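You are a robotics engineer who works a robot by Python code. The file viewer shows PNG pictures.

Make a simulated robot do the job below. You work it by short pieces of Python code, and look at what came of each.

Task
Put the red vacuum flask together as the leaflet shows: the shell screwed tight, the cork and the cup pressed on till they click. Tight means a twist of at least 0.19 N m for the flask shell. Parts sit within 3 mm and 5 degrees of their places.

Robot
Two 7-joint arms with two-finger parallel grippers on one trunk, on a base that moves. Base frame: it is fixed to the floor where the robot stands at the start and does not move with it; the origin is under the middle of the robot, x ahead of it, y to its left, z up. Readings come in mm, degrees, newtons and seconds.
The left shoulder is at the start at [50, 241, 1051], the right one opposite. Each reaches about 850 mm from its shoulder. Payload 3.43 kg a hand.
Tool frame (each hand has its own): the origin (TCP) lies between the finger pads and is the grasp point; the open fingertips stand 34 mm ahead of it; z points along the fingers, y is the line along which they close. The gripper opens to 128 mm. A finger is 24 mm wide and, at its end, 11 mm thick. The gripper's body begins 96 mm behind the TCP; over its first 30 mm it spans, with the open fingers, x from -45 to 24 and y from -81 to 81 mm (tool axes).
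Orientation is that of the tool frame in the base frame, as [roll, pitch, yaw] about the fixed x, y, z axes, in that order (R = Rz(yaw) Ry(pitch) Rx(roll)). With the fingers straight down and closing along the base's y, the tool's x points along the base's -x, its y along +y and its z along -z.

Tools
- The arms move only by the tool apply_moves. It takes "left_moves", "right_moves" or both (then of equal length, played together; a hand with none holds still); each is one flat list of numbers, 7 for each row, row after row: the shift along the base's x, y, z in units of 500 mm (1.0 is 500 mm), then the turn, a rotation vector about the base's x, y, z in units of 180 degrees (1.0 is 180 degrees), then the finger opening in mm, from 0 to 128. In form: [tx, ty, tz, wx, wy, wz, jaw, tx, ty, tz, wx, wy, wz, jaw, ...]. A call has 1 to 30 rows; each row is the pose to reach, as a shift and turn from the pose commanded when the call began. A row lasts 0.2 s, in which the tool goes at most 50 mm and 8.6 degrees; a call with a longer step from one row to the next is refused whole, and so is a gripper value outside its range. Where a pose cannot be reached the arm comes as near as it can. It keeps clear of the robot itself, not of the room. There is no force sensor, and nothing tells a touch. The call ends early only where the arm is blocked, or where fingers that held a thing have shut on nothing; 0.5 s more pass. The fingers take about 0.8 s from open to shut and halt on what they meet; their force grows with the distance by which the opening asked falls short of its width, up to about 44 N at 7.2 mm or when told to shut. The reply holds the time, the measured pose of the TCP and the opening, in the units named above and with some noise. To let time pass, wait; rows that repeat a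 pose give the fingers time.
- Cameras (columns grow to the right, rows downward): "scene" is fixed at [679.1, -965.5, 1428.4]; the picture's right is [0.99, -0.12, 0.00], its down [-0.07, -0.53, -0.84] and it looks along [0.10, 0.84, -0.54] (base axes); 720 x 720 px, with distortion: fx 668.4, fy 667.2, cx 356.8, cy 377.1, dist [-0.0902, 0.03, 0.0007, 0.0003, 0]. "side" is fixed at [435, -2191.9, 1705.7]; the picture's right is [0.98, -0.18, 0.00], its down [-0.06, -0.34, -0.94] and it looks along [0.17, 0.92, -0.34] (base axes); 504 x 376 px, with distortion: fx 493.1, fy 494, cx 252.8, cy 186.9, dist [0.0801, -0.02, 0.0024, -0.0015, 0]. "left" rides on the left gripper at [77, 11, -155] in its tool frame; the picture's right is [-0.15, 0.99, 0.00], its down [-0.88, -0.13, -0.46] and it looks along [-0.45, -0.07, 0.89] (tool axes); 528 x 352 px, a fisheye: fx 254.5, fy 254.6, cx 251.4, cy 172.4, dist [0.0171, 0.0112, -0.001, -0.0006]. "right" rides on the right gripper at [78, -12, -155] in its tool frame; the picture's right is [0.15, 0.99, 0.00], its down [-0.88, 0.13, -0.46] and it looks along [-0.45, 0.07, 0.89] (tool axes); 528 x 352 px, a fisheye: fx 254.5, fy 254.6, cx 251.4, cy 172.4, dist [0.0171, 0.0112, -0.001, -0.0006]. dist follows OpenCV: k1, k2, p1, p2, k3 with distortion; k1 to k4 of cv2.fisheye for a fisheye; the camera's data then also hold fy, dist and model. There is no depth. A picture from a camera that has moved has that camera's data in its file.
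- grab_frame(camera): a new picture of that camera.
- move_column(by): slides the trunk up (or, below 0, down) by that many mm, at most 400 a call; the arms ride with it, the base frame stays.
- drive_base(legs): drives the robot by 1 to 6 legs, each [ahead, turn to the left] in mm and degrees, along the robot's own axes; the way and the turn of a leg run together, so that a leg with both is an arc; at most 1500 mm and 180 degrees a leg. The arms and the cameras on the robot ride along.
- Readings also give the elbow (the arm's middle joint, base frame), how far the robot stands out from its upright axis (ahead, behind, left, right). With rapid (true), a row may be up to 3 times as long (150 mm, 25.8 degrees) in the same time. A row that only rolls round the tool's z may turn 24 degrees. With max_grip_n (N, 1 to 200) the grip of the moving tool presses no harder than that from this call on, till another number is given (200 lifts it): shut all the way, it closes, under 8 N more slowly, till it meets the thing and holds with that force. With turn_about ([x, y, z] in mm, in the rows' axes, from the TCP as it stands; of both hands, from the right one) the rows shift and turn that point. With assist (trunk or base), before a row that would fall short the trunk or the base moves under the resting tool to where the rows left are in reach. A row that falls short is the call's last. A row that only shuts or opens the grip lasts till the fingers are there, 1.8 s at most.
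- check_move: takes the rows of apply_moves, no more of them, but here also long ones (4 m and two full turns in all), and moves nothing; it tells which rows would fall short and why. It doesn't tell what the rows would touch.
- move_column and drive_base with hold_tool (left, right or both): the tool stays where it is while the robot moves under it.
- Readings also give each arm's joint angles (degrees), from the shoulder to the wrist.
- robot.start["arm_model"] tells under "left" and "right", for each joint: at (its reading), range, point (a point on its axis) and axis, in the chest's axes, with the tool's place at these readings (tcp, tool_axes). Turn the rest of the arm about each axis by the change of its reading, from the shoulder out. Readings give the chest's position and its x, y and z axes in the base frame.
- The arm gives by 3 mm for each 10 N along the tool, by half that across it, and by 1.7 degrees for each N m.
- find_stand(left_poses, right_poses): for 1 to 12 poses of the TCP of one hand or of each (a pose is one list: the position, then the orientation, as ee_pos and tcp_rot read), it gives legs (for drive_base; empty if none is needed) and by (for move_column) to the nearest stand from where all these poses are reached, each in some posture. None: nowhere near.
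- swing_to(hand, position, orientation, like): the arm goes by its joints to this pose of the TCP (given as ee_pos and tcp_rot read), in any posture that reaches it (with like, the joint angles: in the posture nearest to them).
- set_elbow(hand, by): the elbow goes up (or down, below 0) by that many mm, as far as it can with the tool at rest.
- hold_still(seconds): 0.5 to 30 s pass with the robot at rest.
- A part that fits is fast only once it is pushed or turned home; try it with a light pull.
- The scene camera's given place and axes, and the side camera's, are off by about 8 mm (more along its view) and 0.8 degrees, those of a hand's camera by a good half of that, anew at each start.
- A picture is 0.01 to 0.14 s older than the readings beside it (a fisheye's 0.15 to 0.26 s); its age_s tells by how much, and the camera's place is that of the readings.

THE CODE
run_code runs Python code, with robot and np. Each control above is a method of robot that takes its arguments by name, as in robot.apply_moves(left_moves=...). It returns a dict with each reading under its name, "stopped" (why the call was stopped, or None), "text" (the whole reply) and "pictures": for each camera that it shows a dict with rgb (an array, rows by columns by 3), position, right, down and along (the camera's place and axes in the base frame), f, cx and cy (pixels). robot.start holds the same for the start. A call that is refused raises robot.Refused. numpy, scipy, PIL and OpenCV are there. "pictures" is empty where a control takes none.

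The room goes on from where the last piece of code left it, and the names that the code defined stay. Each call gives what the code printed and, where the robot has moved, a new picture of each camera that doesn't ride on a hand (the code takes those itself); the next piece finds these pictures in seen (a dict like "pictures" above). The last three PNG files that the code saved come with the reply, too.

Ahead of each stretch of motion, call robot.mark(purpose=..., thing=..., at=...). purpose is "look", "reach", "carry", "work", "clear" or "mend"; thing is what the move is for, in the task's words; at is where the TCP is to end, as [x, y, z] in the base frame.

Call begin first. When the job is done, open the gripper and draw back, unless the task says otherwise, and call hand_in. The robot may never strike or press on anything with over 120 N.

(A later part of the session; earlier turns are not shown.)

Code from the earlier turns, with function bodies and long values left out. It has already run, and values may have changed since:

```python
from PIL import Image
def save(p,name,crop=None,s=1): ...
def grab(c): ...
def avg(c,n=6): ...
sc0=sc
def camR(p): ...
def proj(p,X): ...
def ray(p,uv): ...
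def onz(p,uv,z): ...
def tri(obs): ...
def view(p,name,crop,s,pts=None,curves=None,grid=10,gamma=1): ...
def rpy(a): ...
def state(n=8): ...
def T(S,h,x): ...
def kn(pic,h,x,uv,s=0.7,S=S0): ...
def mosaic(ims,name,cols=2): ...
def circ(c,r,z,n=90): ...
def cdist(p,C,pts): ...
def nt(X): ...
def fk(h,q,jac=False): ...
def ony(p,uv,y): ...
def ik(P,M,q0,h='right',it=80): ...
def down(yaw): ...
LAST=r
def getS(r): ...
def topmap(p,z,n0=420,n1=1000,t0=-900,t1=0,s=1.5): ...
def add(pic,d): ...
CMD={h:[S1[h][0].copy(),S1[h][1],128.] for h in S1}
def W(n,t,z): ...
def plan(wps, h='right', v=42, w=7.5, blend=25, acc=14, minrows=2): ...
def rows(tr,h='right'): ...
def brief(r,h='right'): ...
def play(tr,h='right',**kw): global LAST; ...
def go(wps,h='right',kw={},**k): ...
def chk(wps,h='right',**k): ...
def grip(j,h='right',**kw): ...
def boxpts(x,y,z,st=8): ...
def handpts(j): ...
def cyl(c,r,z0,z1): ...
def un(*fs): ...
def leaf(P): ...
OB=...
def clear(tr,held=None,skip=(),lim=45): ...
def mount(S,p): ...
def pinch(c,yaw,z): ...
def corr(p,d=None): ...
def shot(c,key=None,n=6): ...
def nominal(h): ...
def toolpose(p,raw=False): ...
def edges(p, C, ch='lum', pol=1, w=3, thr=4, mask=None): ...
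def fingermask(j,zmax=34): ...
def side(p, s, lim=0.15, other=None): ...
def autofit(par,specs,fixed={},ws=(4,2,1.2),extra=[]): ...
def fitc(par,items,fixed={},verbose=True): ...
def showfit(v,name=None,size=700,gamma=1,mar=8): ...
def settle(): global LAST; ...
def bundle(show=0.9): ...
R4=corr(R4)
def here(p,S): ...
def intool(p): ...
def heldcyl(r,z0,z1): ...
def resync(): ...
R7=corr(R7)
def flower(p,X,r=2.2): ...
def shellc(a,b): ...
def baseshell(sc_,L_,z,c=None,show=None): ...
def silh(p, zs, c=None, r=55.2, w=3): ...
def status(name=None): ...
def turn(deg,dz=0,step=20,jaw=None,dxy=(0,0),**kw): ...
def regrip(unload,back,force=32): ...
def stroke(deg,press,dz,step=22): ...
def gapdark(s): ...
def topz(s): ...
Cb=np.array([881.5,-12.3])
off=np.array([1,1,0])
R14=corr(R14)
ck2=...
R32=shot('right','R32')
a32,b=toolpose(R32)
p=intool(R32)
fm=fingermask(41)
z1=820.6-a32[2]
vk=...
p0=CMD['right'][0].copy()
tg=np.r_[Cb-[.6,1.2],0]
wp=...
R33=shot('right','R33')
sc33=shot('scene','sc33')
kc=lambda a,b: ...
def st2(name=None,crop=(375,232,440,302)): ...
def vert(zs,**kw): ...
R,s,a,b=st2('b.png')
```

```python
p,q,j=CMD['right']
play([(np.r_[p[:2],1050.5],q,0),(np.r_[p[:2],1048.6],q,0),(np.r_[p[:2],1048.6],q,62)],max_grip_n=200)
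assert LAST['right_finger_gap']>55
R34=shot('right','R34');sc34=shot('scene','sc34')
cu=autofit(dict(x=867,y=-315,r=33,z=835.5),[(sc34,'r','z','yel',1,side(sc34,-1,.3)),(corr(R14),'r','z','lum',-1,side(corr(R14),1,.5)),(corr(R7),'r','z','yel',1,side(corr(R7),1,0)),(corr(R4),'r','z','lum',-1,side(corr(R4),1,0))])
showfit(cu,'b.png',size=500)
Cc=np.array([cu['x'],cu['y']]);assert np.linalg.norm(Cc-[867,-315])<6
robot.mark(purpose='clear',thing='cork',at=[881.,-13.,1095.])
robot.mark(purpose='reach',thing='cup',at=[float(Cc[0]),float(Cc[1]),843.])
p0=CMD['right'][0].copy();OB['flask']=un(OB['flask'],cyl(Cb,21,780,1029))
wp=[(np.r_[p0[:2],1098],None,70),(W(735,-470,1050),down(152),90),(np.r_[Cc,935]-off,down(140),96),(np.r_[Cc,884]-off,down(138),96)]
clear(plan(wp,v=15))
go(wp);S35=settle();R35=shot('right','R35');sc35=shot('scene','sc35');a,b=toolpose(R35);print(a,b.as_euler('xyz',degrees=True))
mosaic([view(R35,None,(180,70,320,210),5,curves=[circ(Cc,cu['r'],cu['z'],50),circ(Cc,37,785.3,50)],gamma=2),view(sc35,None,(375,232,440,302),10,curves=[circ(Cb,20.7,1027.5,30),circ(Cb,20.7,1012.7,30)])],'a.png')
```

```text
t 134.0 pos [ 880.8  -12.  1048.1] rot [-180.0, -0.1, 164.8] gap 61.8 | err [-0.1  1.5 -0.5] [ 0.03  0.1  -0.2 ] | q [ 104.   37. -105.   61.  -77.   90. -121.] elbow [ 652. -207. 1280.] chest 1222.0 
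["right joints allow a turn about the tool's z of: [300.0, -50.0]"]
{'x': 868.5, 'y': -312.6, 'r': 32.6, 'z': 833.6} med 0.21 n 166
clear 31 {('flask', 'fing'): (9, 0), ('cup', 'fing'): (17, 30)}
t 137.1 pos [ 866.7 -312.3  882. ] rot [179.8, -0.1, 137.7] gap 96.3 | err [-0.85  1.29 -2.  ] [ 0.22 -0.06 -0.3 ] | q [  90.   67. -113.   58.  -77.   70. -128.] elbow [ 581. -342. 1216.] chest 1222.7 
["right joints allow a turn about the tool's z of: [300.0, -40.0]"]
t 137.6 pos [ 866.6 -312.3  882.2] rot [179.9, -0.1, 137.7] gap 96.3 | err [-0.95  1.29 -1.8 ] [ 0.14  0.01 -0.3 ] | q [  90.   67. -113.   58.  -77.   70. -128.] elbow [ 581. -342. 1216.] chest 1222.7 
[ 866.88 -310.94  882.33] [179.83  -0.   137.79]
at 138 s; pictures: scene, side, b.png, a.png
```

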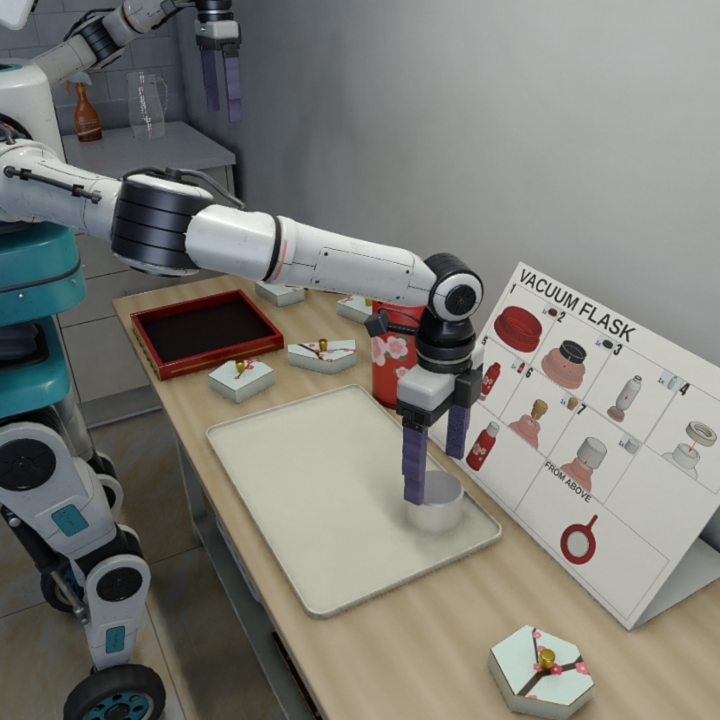

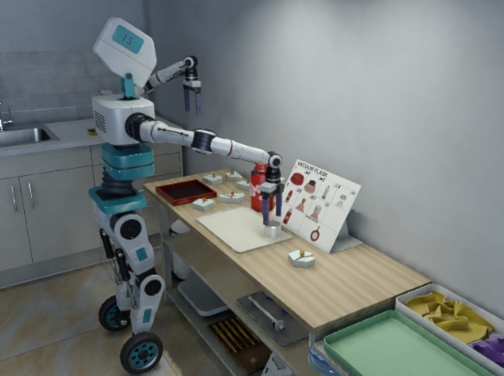

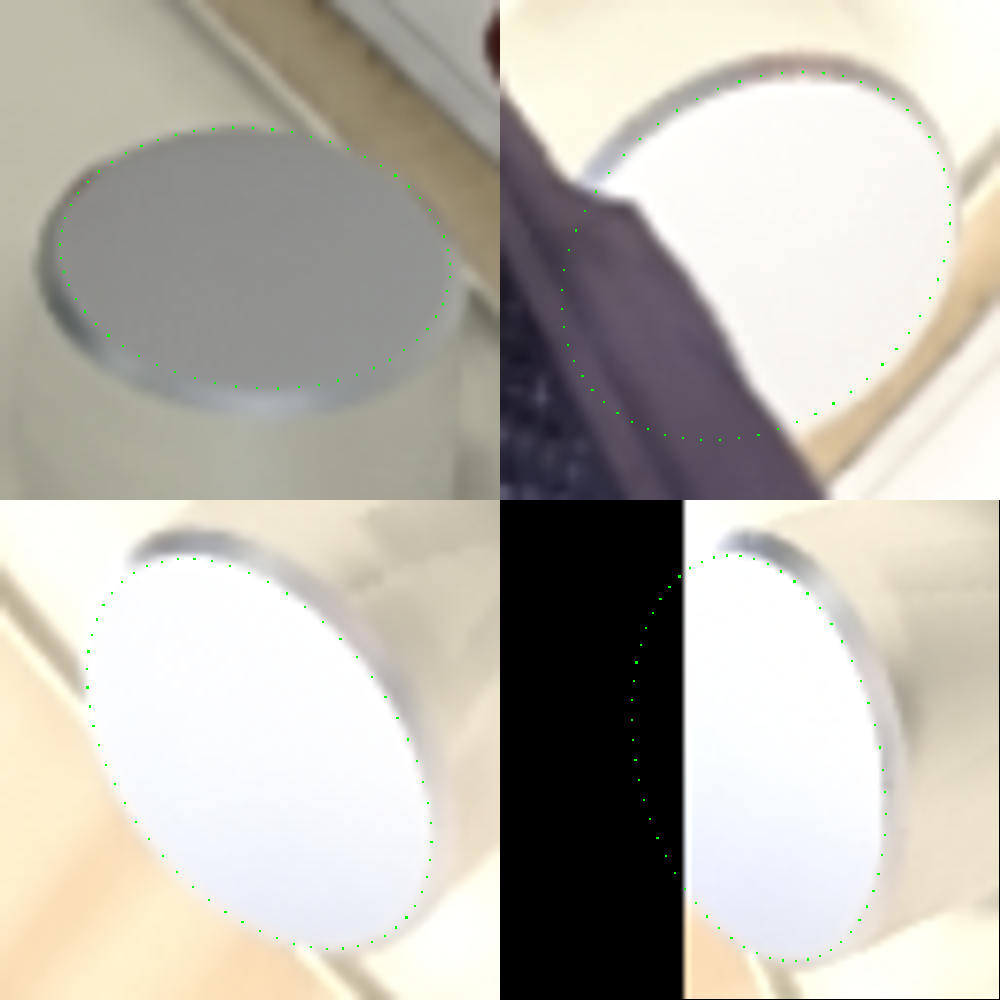

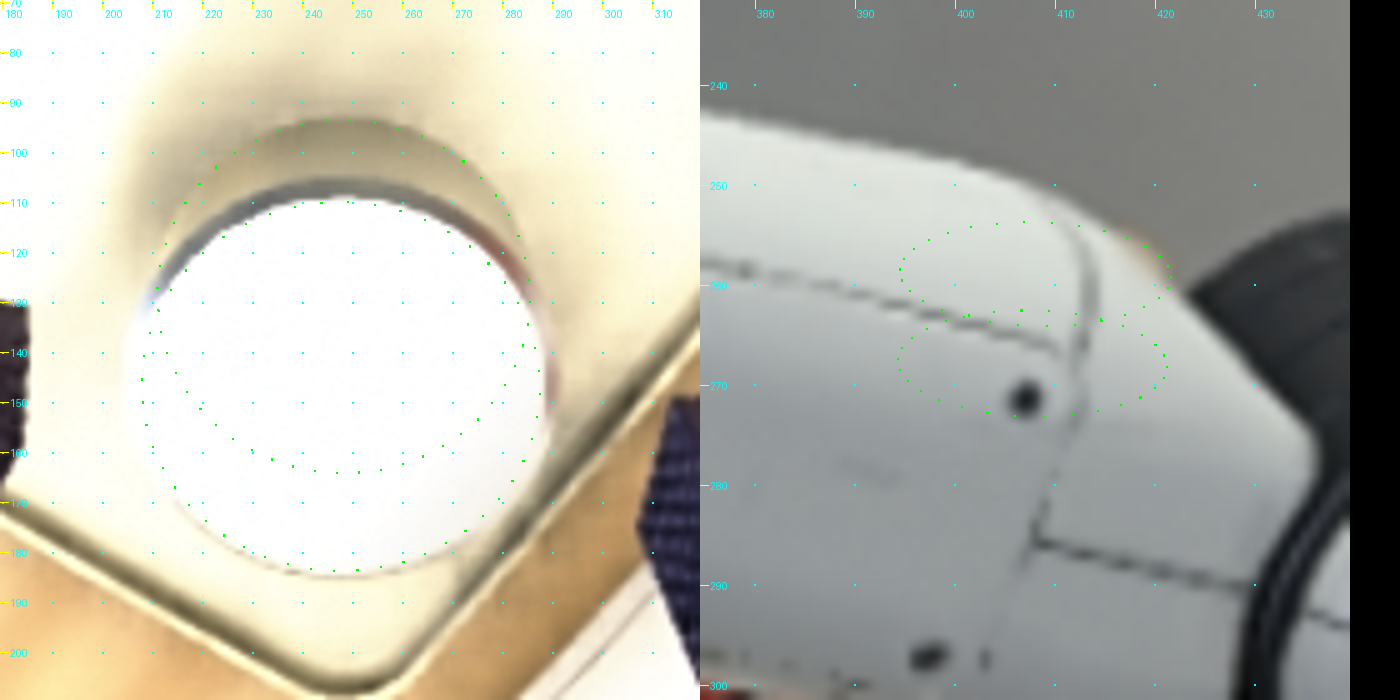

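```python
c2=autofit(dict(x=Cc[0],y=Cc[1],r=33),[(R35,'r','z','lum',-1,side(R35,1,.3)),(R35,'r','z','yel',1,side(R35,-1,.5))],dict(z=834))
go([(CMD['right'][0]+np.r_[c2['x'],c2['y'],842]-a,None,87)],acc=9)
grip(0,max_grip_n=35)
R36=shot('right','R36');a36,b=toolpose(R36);print(a36,b.as_euler('xyz',degrees=True));p=intool(R36);fm=fingermask(73)
z1=834-a36[2]
vc=autofit(dict(x=0,y=0),[(p,'r','z','lum',-1,side(p,1,.3,fm)),(p,'r','z','yel',1,side(p,-1,.5,fm))],dict(r=c2['r'],z=z1))
assert 66<LAST['right_finger_gap']<76
robot.mark(purpose='carry',thing='cup',at=[881.5,-12.5,1047.])
OB.pop('cup');p0=CMD['right'][0].copy();tg=np.r_[Cb-[.6,1.4],0]
wp=[(p0+[0,0,60],None,None),(W(720,-480,1070),down(152),None),(W(765,-395,1124),down(160),None),(tg+[0,0,1122],down(165),None),(tg+[0,0,1100],None,None)]
clear(plan(wp,v=15),heldcyl(37,8,57))
go(wp,acc=9);S37=settle();R37=shot('right','R37');sc37=shot('scene','sc37');a,b=toolpose(R37);print(a,b.as_euler('xyz',degrees=True),'cup',a+b.apply([vc['x'],-vc['y'],56]))
kc=lambda a,b:[a+b.apply(circ((vc['x'],-vc['y']),r,z,40)) for r,z in[(33,-z1),(37,-z1+48.7)]]
mosaic([view(R36,None,(180,80,320,220),5,grid=0),view(R37,None,(180,80,320,220),5,curves=[circ(Cb,32.3,1012.2,60)]+kc(a,b)),view(sc37,None,(375,215,445,295),9,curves=kc(a,b)+[circ(Cb,32.3,1012.2,40)])],'a.png')
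```

```text
{'x': 868.5, 'y': -312.2, 'r': 33.3, 'z': 834.0} med 0.14 n 76
t 138.9 pos [ 868.8 -314.   842.9] rot [179.9, -0.2, 137.7] gap 87.6 | err [-0.41  0.85 -0.77] [ 0.21  0.08 -0.3 ] | q [  83.   64. -113.   53.  -74.   66. -131.] elbow [ 594. -328. 1197.] chest 1222.7 
["right joints allow a turn about the tool's z of: [300.0, -40.0]"]
t 140.1 pos [ 868.2 -314.3  843.1] rot [179.9, -0.2, 137.7] gap 72.3 | err [-1.01  0.55 -0.57] [ 0.21  0.08 -0.3 ] | q [  83.   64. -113.   53.  -74.   66. -131.] elbow [ 594. -328. 1197.] chest 1222.7 
["right joints allow a turn about the tool's z of: [300.0, -40.0]"]
[ 870.02 -313.89  842.61] [179.85  -0.09 137.73]
{'x': 0.7, 'y': -0.2, 'r': 33.3, 'z': -8.6} med 0.31 n 66
clear 34 {('flask', 'held'): (20, 33), ('flask', 'fing'): (37, 33)}
t 143.9 pos [ 882.   -12.  1098.9] rot [179.8, 0.0, 164.5] gap 72.3 | err [ 1.1  1.7 -1.1] [ 0.19 -0.05 -0.5 ] | q [ 108.   36. -104.   58.  -76.   96. -123.] elbow [ 648. -198. 1304.] chest 1222.9 
["right joints allow a turn about the tool's z of: [300.0, -50.0]"]
t 144.4 pos [ 881.9  -12.2 1098.9] rot [179.8, 0.0, 164.5] gap 72.3 | err [ 1.   1.5 -1.1] [ 0.19 -0.05 -0.5 ] | q [ 108.   36. -104.   58.  -76.   96. -123.] elbow [ 648. -198. 1304.] chest 1222.9 
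[ 882.54  -11.98 1099.4 ] [179.86  -0.09 164.51] cup [ 881.87  -11.48 1043.4 ]
at 144 s; pictures: scene, side, a.png
```

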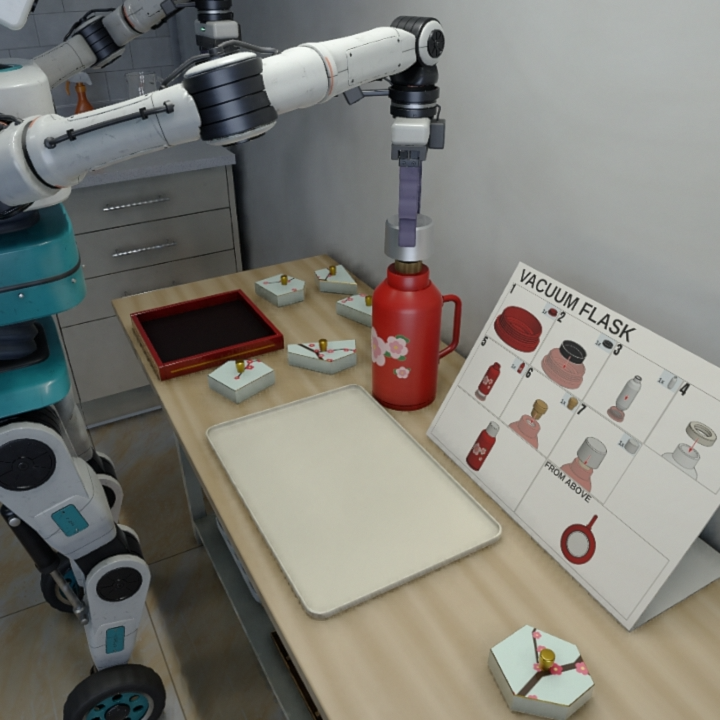

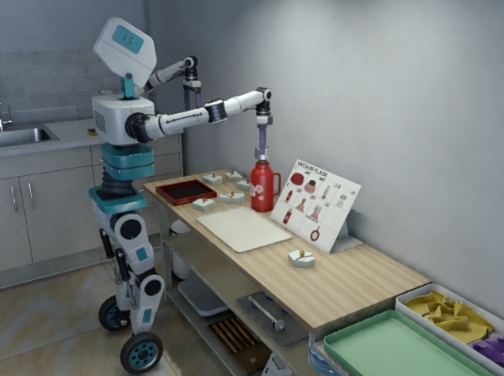

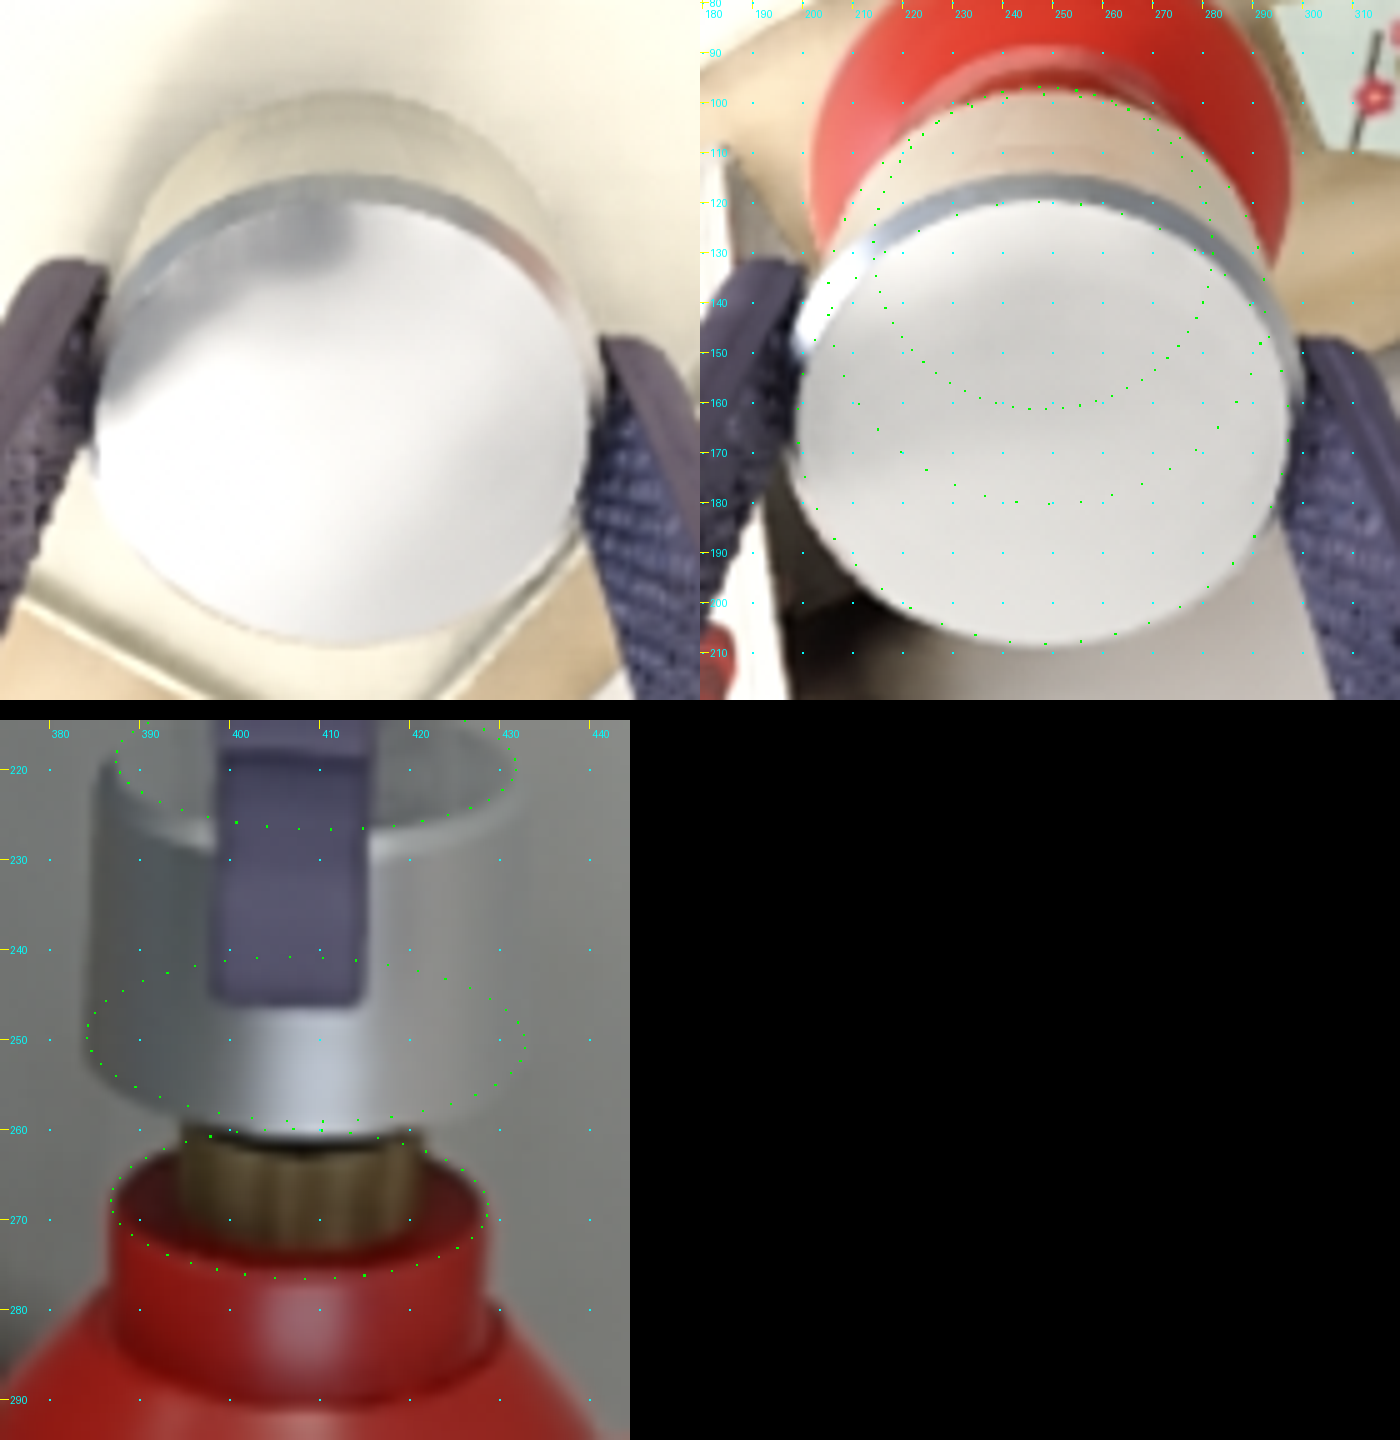

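```python
robot.mark(purpose='work',thing='cup',at=[881.5,-12.5,1047.])
p,q,j=CMD['right'];xy=p[:2]+[-.5,-.4]
play([(np.r_[xy,z],q,j) for z in [1095,1086,1078,1072,1067,1061,1055,1050.5,1047,1044.5]])
R,s,a,b=st2('a.png',(372,235,445,305))
```

```text
t 146.7 pos [ 881.3  -12.5 1050. ] rot [179.8, 0.1, 164.5] gap 72.3 | err [0.9 1.6 5.5] [ 0.17 -0.15 -0.5 ] | q [ 104.   38. -104.   62.  -78.   90. -121.] elbow [ 649. -203. 1279.] chest 1223.1 
["right joints allow a turn about the tool's z of: [300.0, -50.0]"]
cmd z 1044.5 | cam [ 881.65  -12.57 1048.69] dz 4.2 drot [ 0.25 -0.17 -0.37]
{'x': 881.3, 'z': 782.3, 'r': 54.8, 'y': -14.0} med 0.08 n 60
at 147 s; pictures: scene, side, a.png
```

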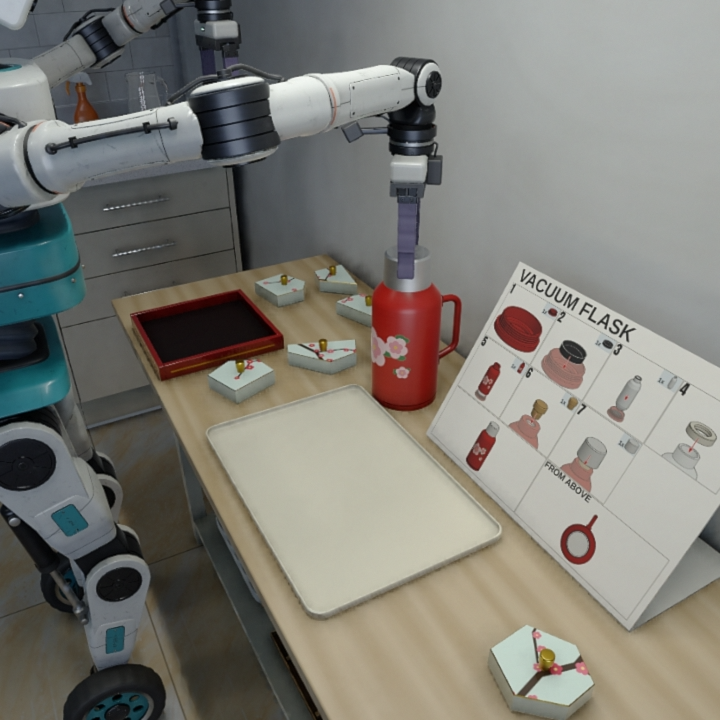

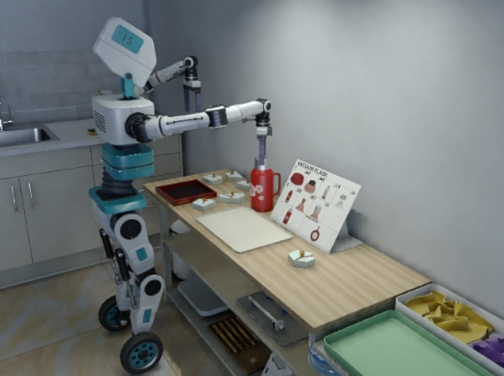

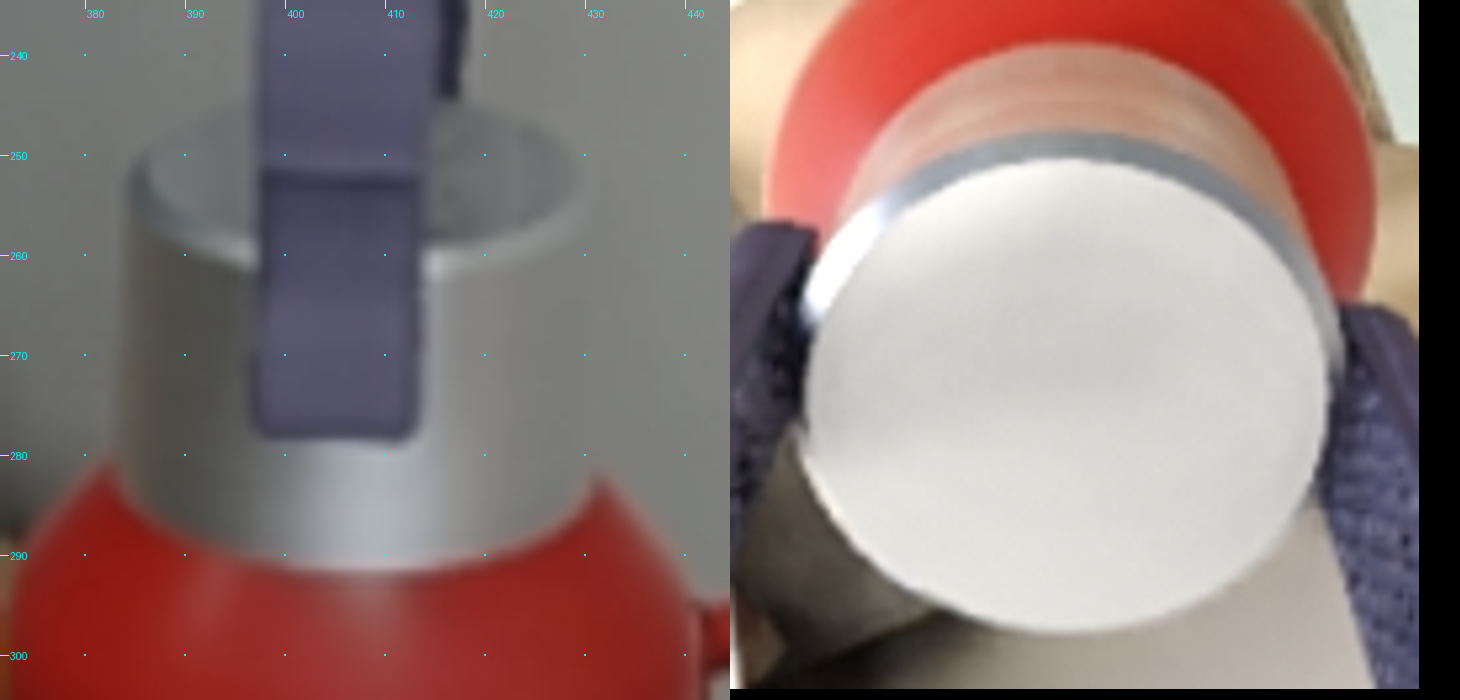

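```python
def cupz(s): return autofit(dict(x=881,z=990),[(s,'r','z','red',1,side(s,1,.3))],dict(r=37,y=-12.5),ws=(3,1.2))
cupz(s)
vert([1041.5,1039.5,1038])
R,s,a,b=st2('a.png',(372,235,445,305));cupz(s);zs=a[2]
vert([1043,zs,zs+2.3,zs+3.8,zs+4.8])
R,s,a,b=st2('b.png',(372,235,445,305));cupz(s)
```

```text
{'x': 880.8, 'z': 989.4, 'r': 37.0, 'y': -12.5} med 0.09 n 49
t 147.4 pos [ 880.8  -12.5 1049.9] rot [179.8, 0.5, 164.7] gap 72.3 | err [ 0.4  1.6 11.9] [ 0.06 -0.53 -0.3 ] | q [ 105.   38. -107.   62.  -76.   89. -121.] elbow [ 652. -204. 1283.] chest 1221.5 
["right joints allow a turn about the tool's z of: [300.0, -50.0]"]
cmd z 1038.0 | cam [ 880.75  -12.08 1047.97] dz 10.0 drot [ 0.15 -0.5  -0.46]
{'x': 881.0, 'z': 782.2, 'r': 54.8, 'y': -14.0} med 0.1 n 60
{'x': 880.8, 'z': 989.4, 'r': 37.0, 'y': -12.5} med 0.09 n 49
t 148.8 pos [ 881.3  -13.1 1049.7] rot [-179.9, -0.1, 164.6] gap 72.3 | err [ 0.9   1.   -3.07] [-0.07  0.12 -0.4 ] | q [ 105.   38. -106.   62.  -76.   90. -121.] elbow [ 652. -204. 1283.] chest 1221.3 
["right joints allow a turn about the tool's z of: [300.0, -50.0]"]
cmd z 1052.8 | cam [ 883.2   -12.67 1049.23] dz -3.5 drot [ 0.13  0.18 -0.42]
{'x': 879.4, 'z': 781.8, 'r': 54.8, 'y': -14.0} med 0.11 n 55
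{'x': 880.8, 'z': 989.5, 'r': 37.0, 'y': -12.5} med 0.08 n 49
at 149 s; pictures: scene, side, a.png, b.png
```

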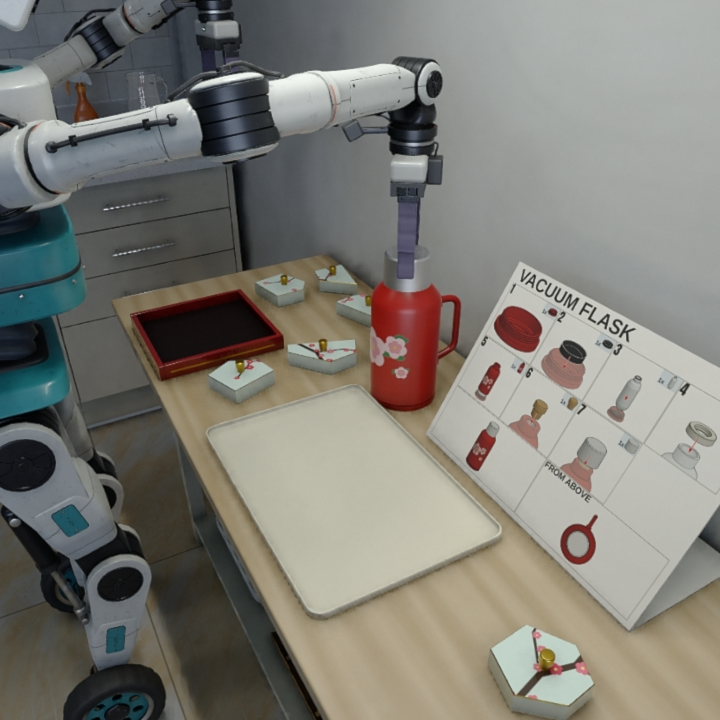

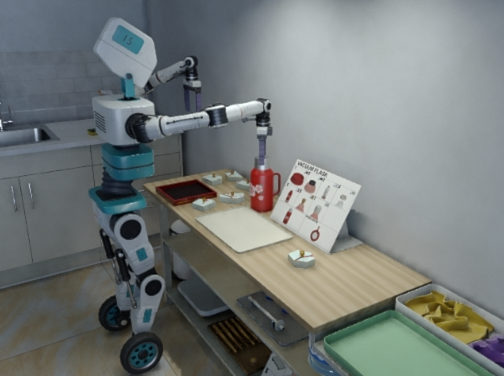

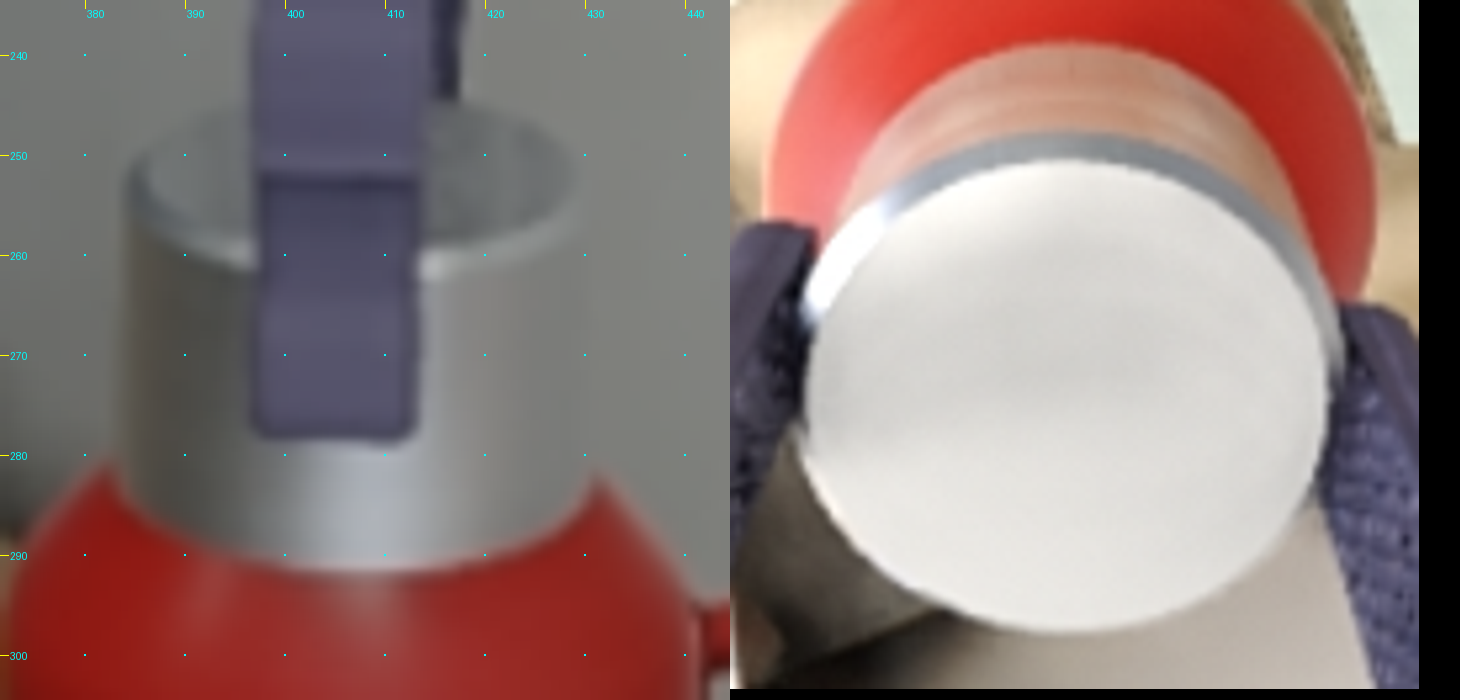

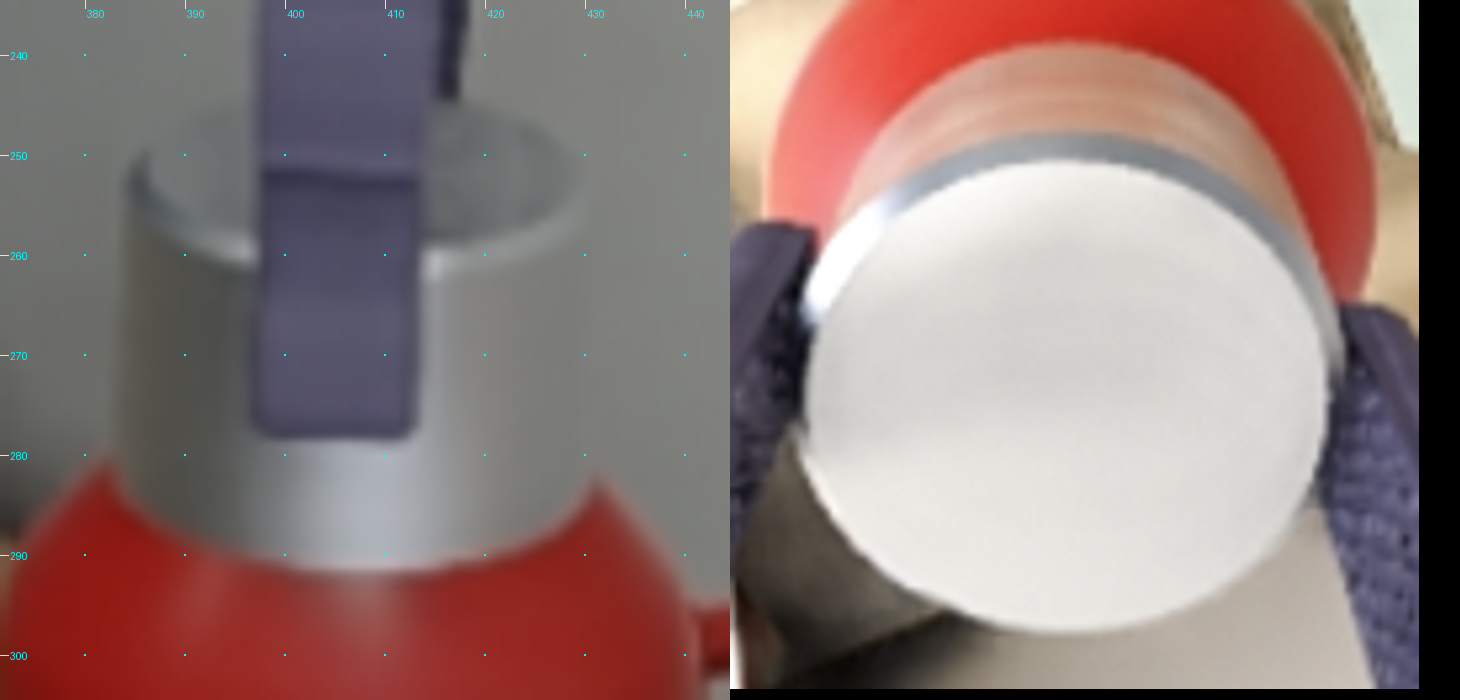

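```python
z=CMD['right'][0][2];vert([z+1.2,z+2.2])
R,s,a,b=st2('b.png',(372,235,445,305));cupz(s)
```

```text
t 149.5 pos [ 879.9  -12.8 1052. ] rot [180.0, -0.1, 164.6] gap 72.3 | err [-0.5   1.3  -2.97] [ 0.03  0.1  -0.4 ] | q [ 105.   38. -106.   62.  -76.   90. -121.] elbow [ 647. -206. 1284.] chest 1221.4 
["right joints allow a turn about the tool's z of: [300.0, -50.0]"]
cmd z 1055.0 | cam [ 882.14  -11.87 1051.16] dz -3.8 drot [ 0.13  0.09 -0.49]
{'x': 879.7, 'z': 784.4, 'r': 54.8, 'y': -14.0} med 0.12 n 56
{'x': 881.0, 'z': 992.2, 'r': 37.0, 'y': -12.5} med 0.07 n 49
at 150 s; pictures: scene, side, b.png
```

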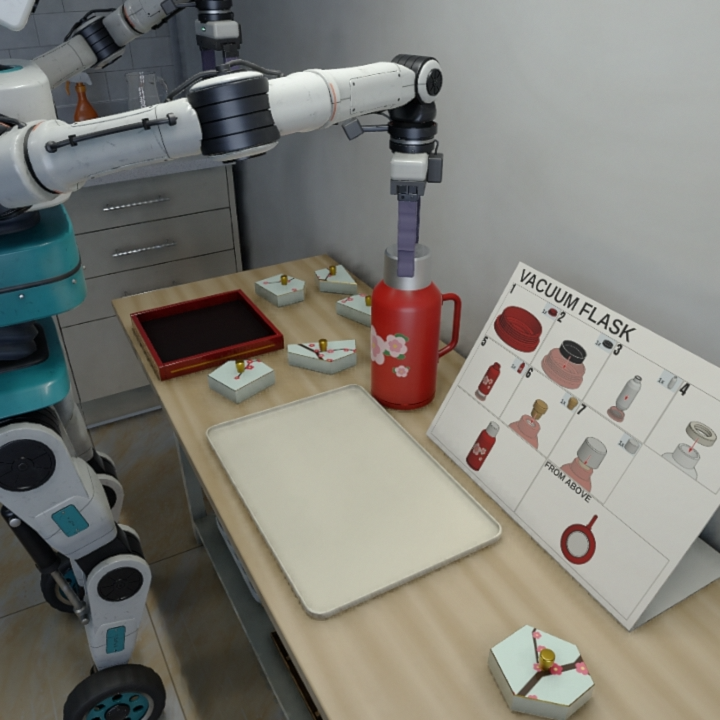

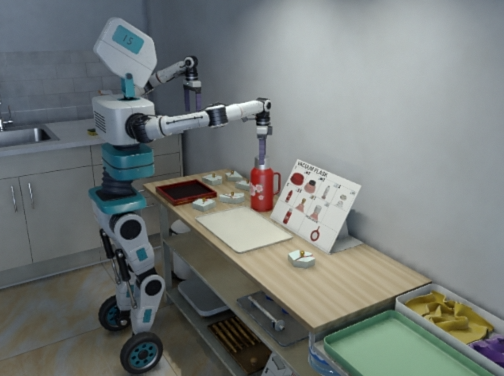

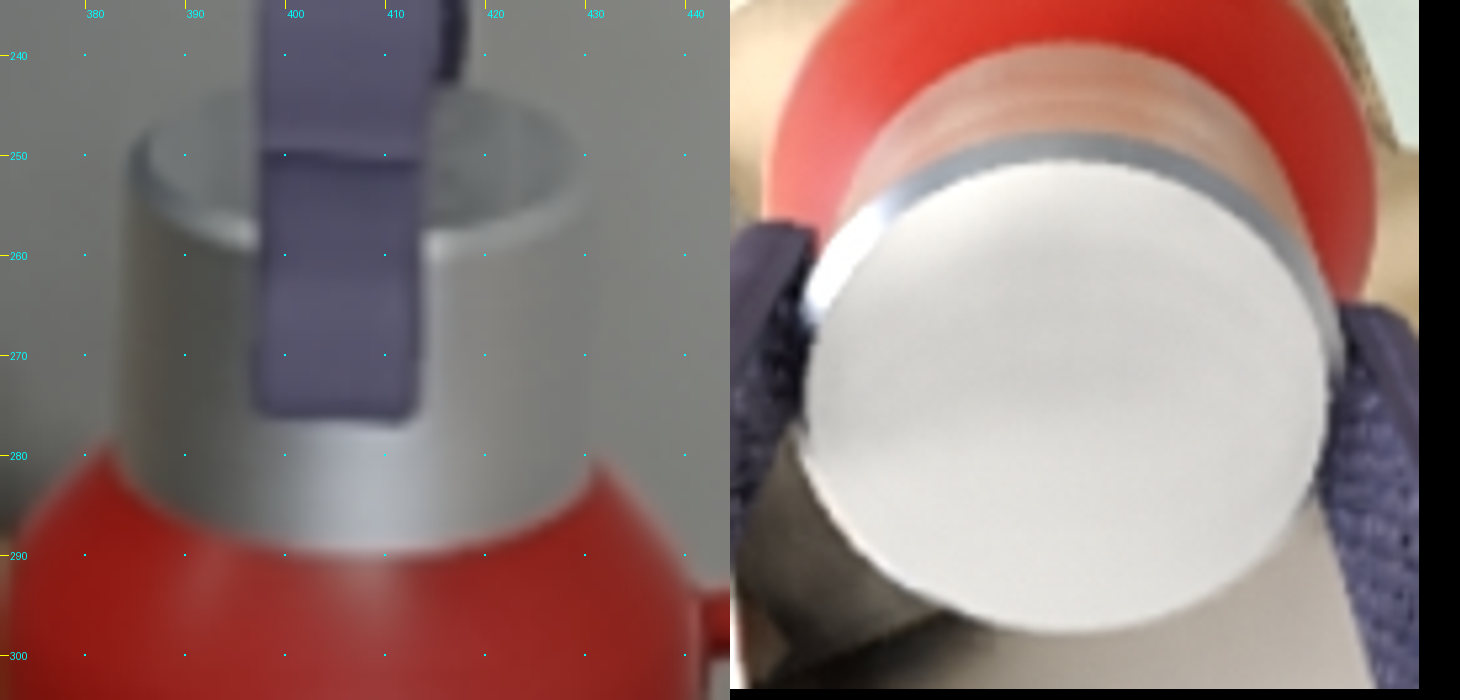

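```python
p,q,j=CMD['right']
pe=W(690,-330,1180)
play([(np.r_[p[:2],1052.5],q,0),(np.r_[p[:2],1050.3],q,0),(np.r_[p[:2],1049],q,0)])
robot.mark(purpose='clear',thing='cup',at=list(map(float,pe)))
grip(104,max_grip_n=200)
assert LAST['right_finger_gap']>95
go([(np.r_[p[:2],1120],None,115),(pe,down(180),128)],acc=10)
scE=shot('scene',None,10);LE=shot('left',None);cupz(scE);gapdark(scE)
mosaic([view(scE,None,(345,230,480,425),5,grid=0),view(LE,None,(0,120,130,260),5,grid=0)],'a.png')
d=np.abs(scE['rgb'].astype(float)-sc0['rgb']).max(2);Image.fromarray(np.clip(d*3,0,255).astype(np.uint8)).save('b.png')
```

```text
t 150.4 pos [ 880.6  -13.2 1047.8] rot [179.9, 0.2, 164.6] gap 72.3 | err [ 0.2  0.9 -1.2] [ 0.04 -0.22 -0.4 ] | q [ 105.   38. -106.   62.  -76.   89. -121.] elbow [ 650. -205. 1284.] chest 1221.5 
["right joints allow a turn about the tool's z of: [300.0, -50.0]"]
t 151.2 pos [ 880.3  -11.4 1050.2] rot [179.8, 0.1, 165.2] gap 104.0 | err [-0.1  2.7  1.2] [ 0.17 -0.15  0.2 ] | q [ 105.   38. -106.   62.  -76.   89. -122.] elbow [ 650. -204. 1283.] chest 1222.1 
["right joints allow a turn about the tool's z of: [300.0, -50.0]"]
t 153.5 pos [ 762.4  -56.4 1179.3] rot [179.9, 0.3, 179.8] gap 127.9 | err [-0.05  4.12 -0.7 ] [ 0.1 -0.3 -0.2] | q [ 123.   54. -100.   90.  -70.  106. -121.] elbow [ 597. -294. 1327.] chest 1221.7 
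["right joints allow a turn about the tool's z of: [300.0, -50.0]"]
{'x': 880.8, 'z': 989.0, 'r': 37.0, 'y': -12.5} med 0.09 n 49
[ 66  67  71  74  77  77  76  73  73  78  86  95 101 105 107 109 111 112 114]
at 154 s; pictures: scene, side, a.png, b.png
```

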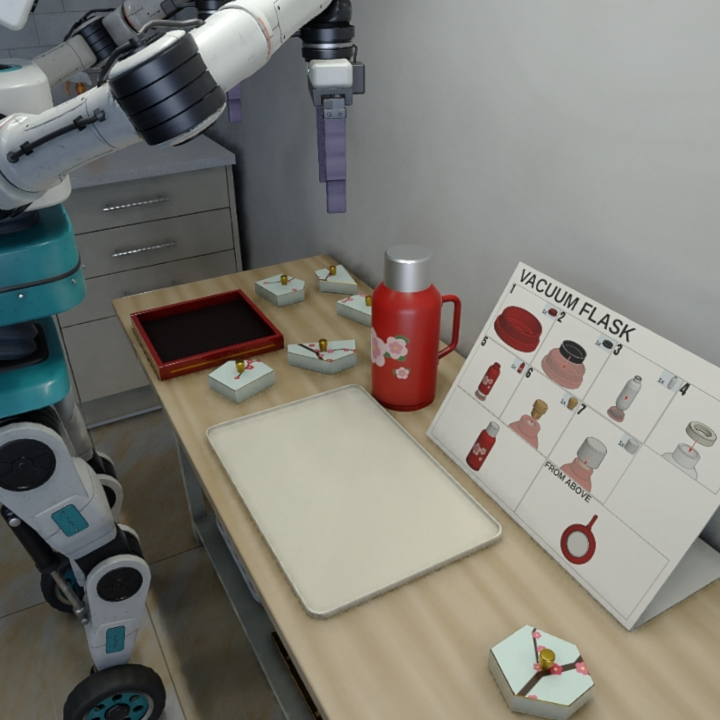

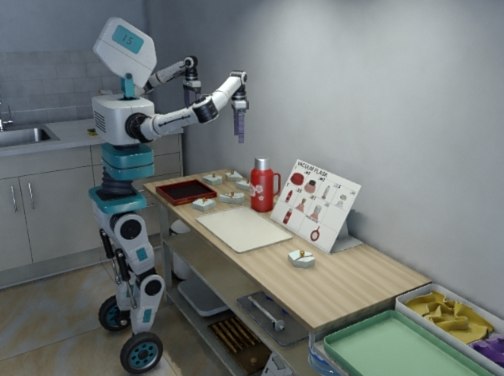

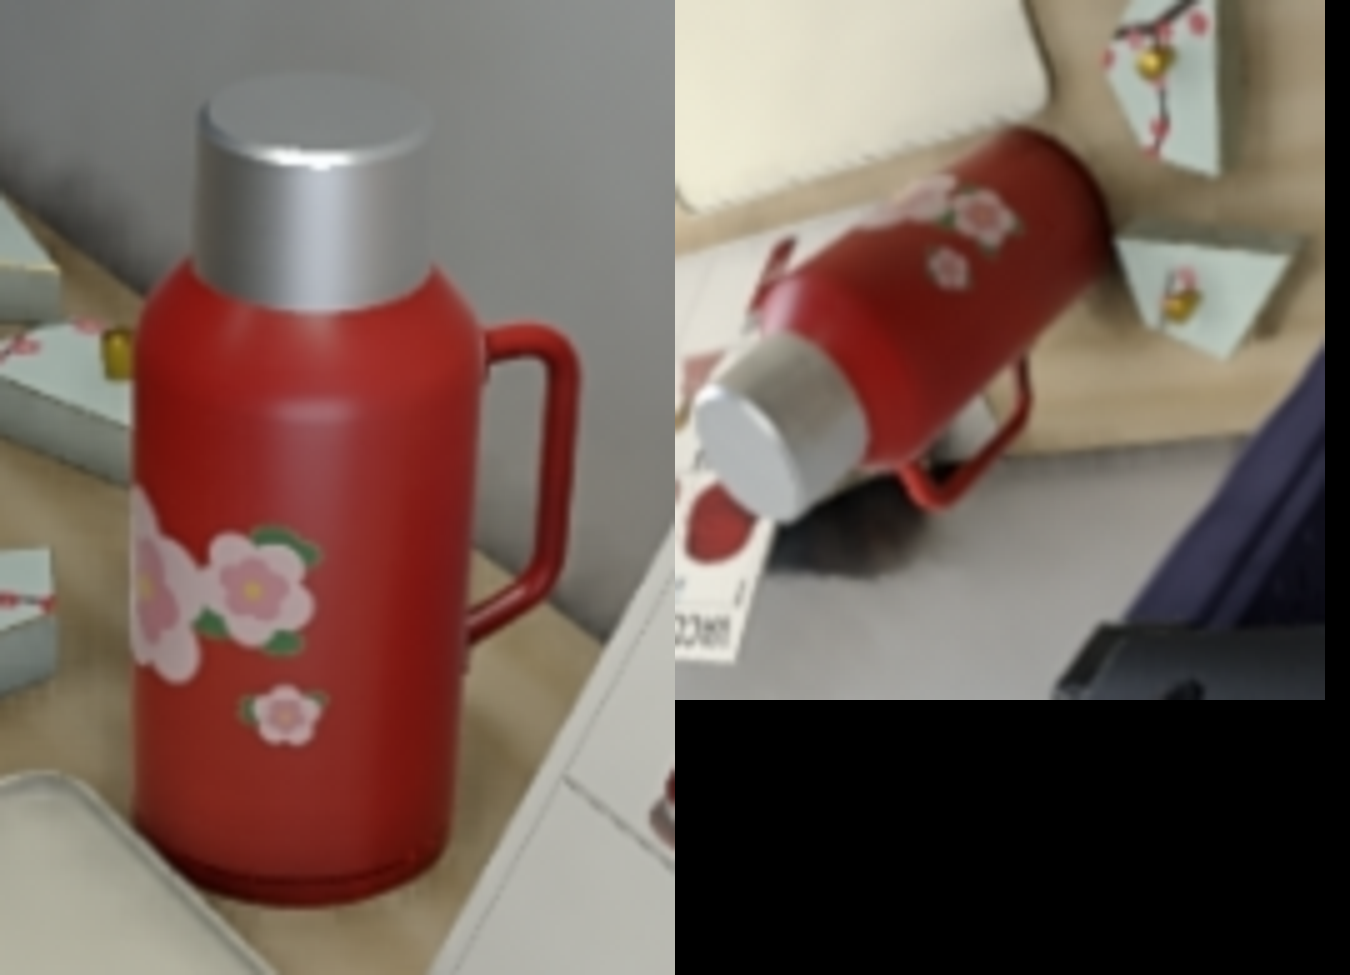

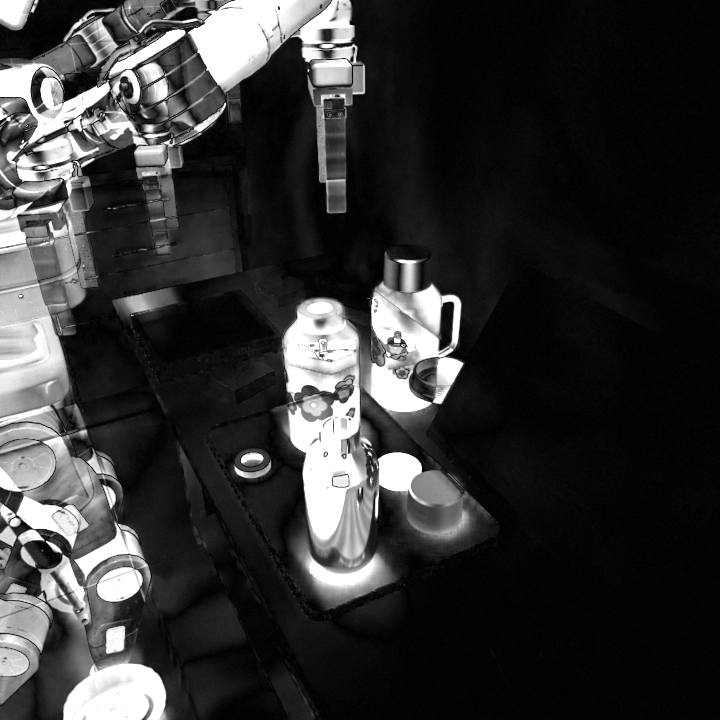

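Request:
hand_in()

```text
Handed in.
```

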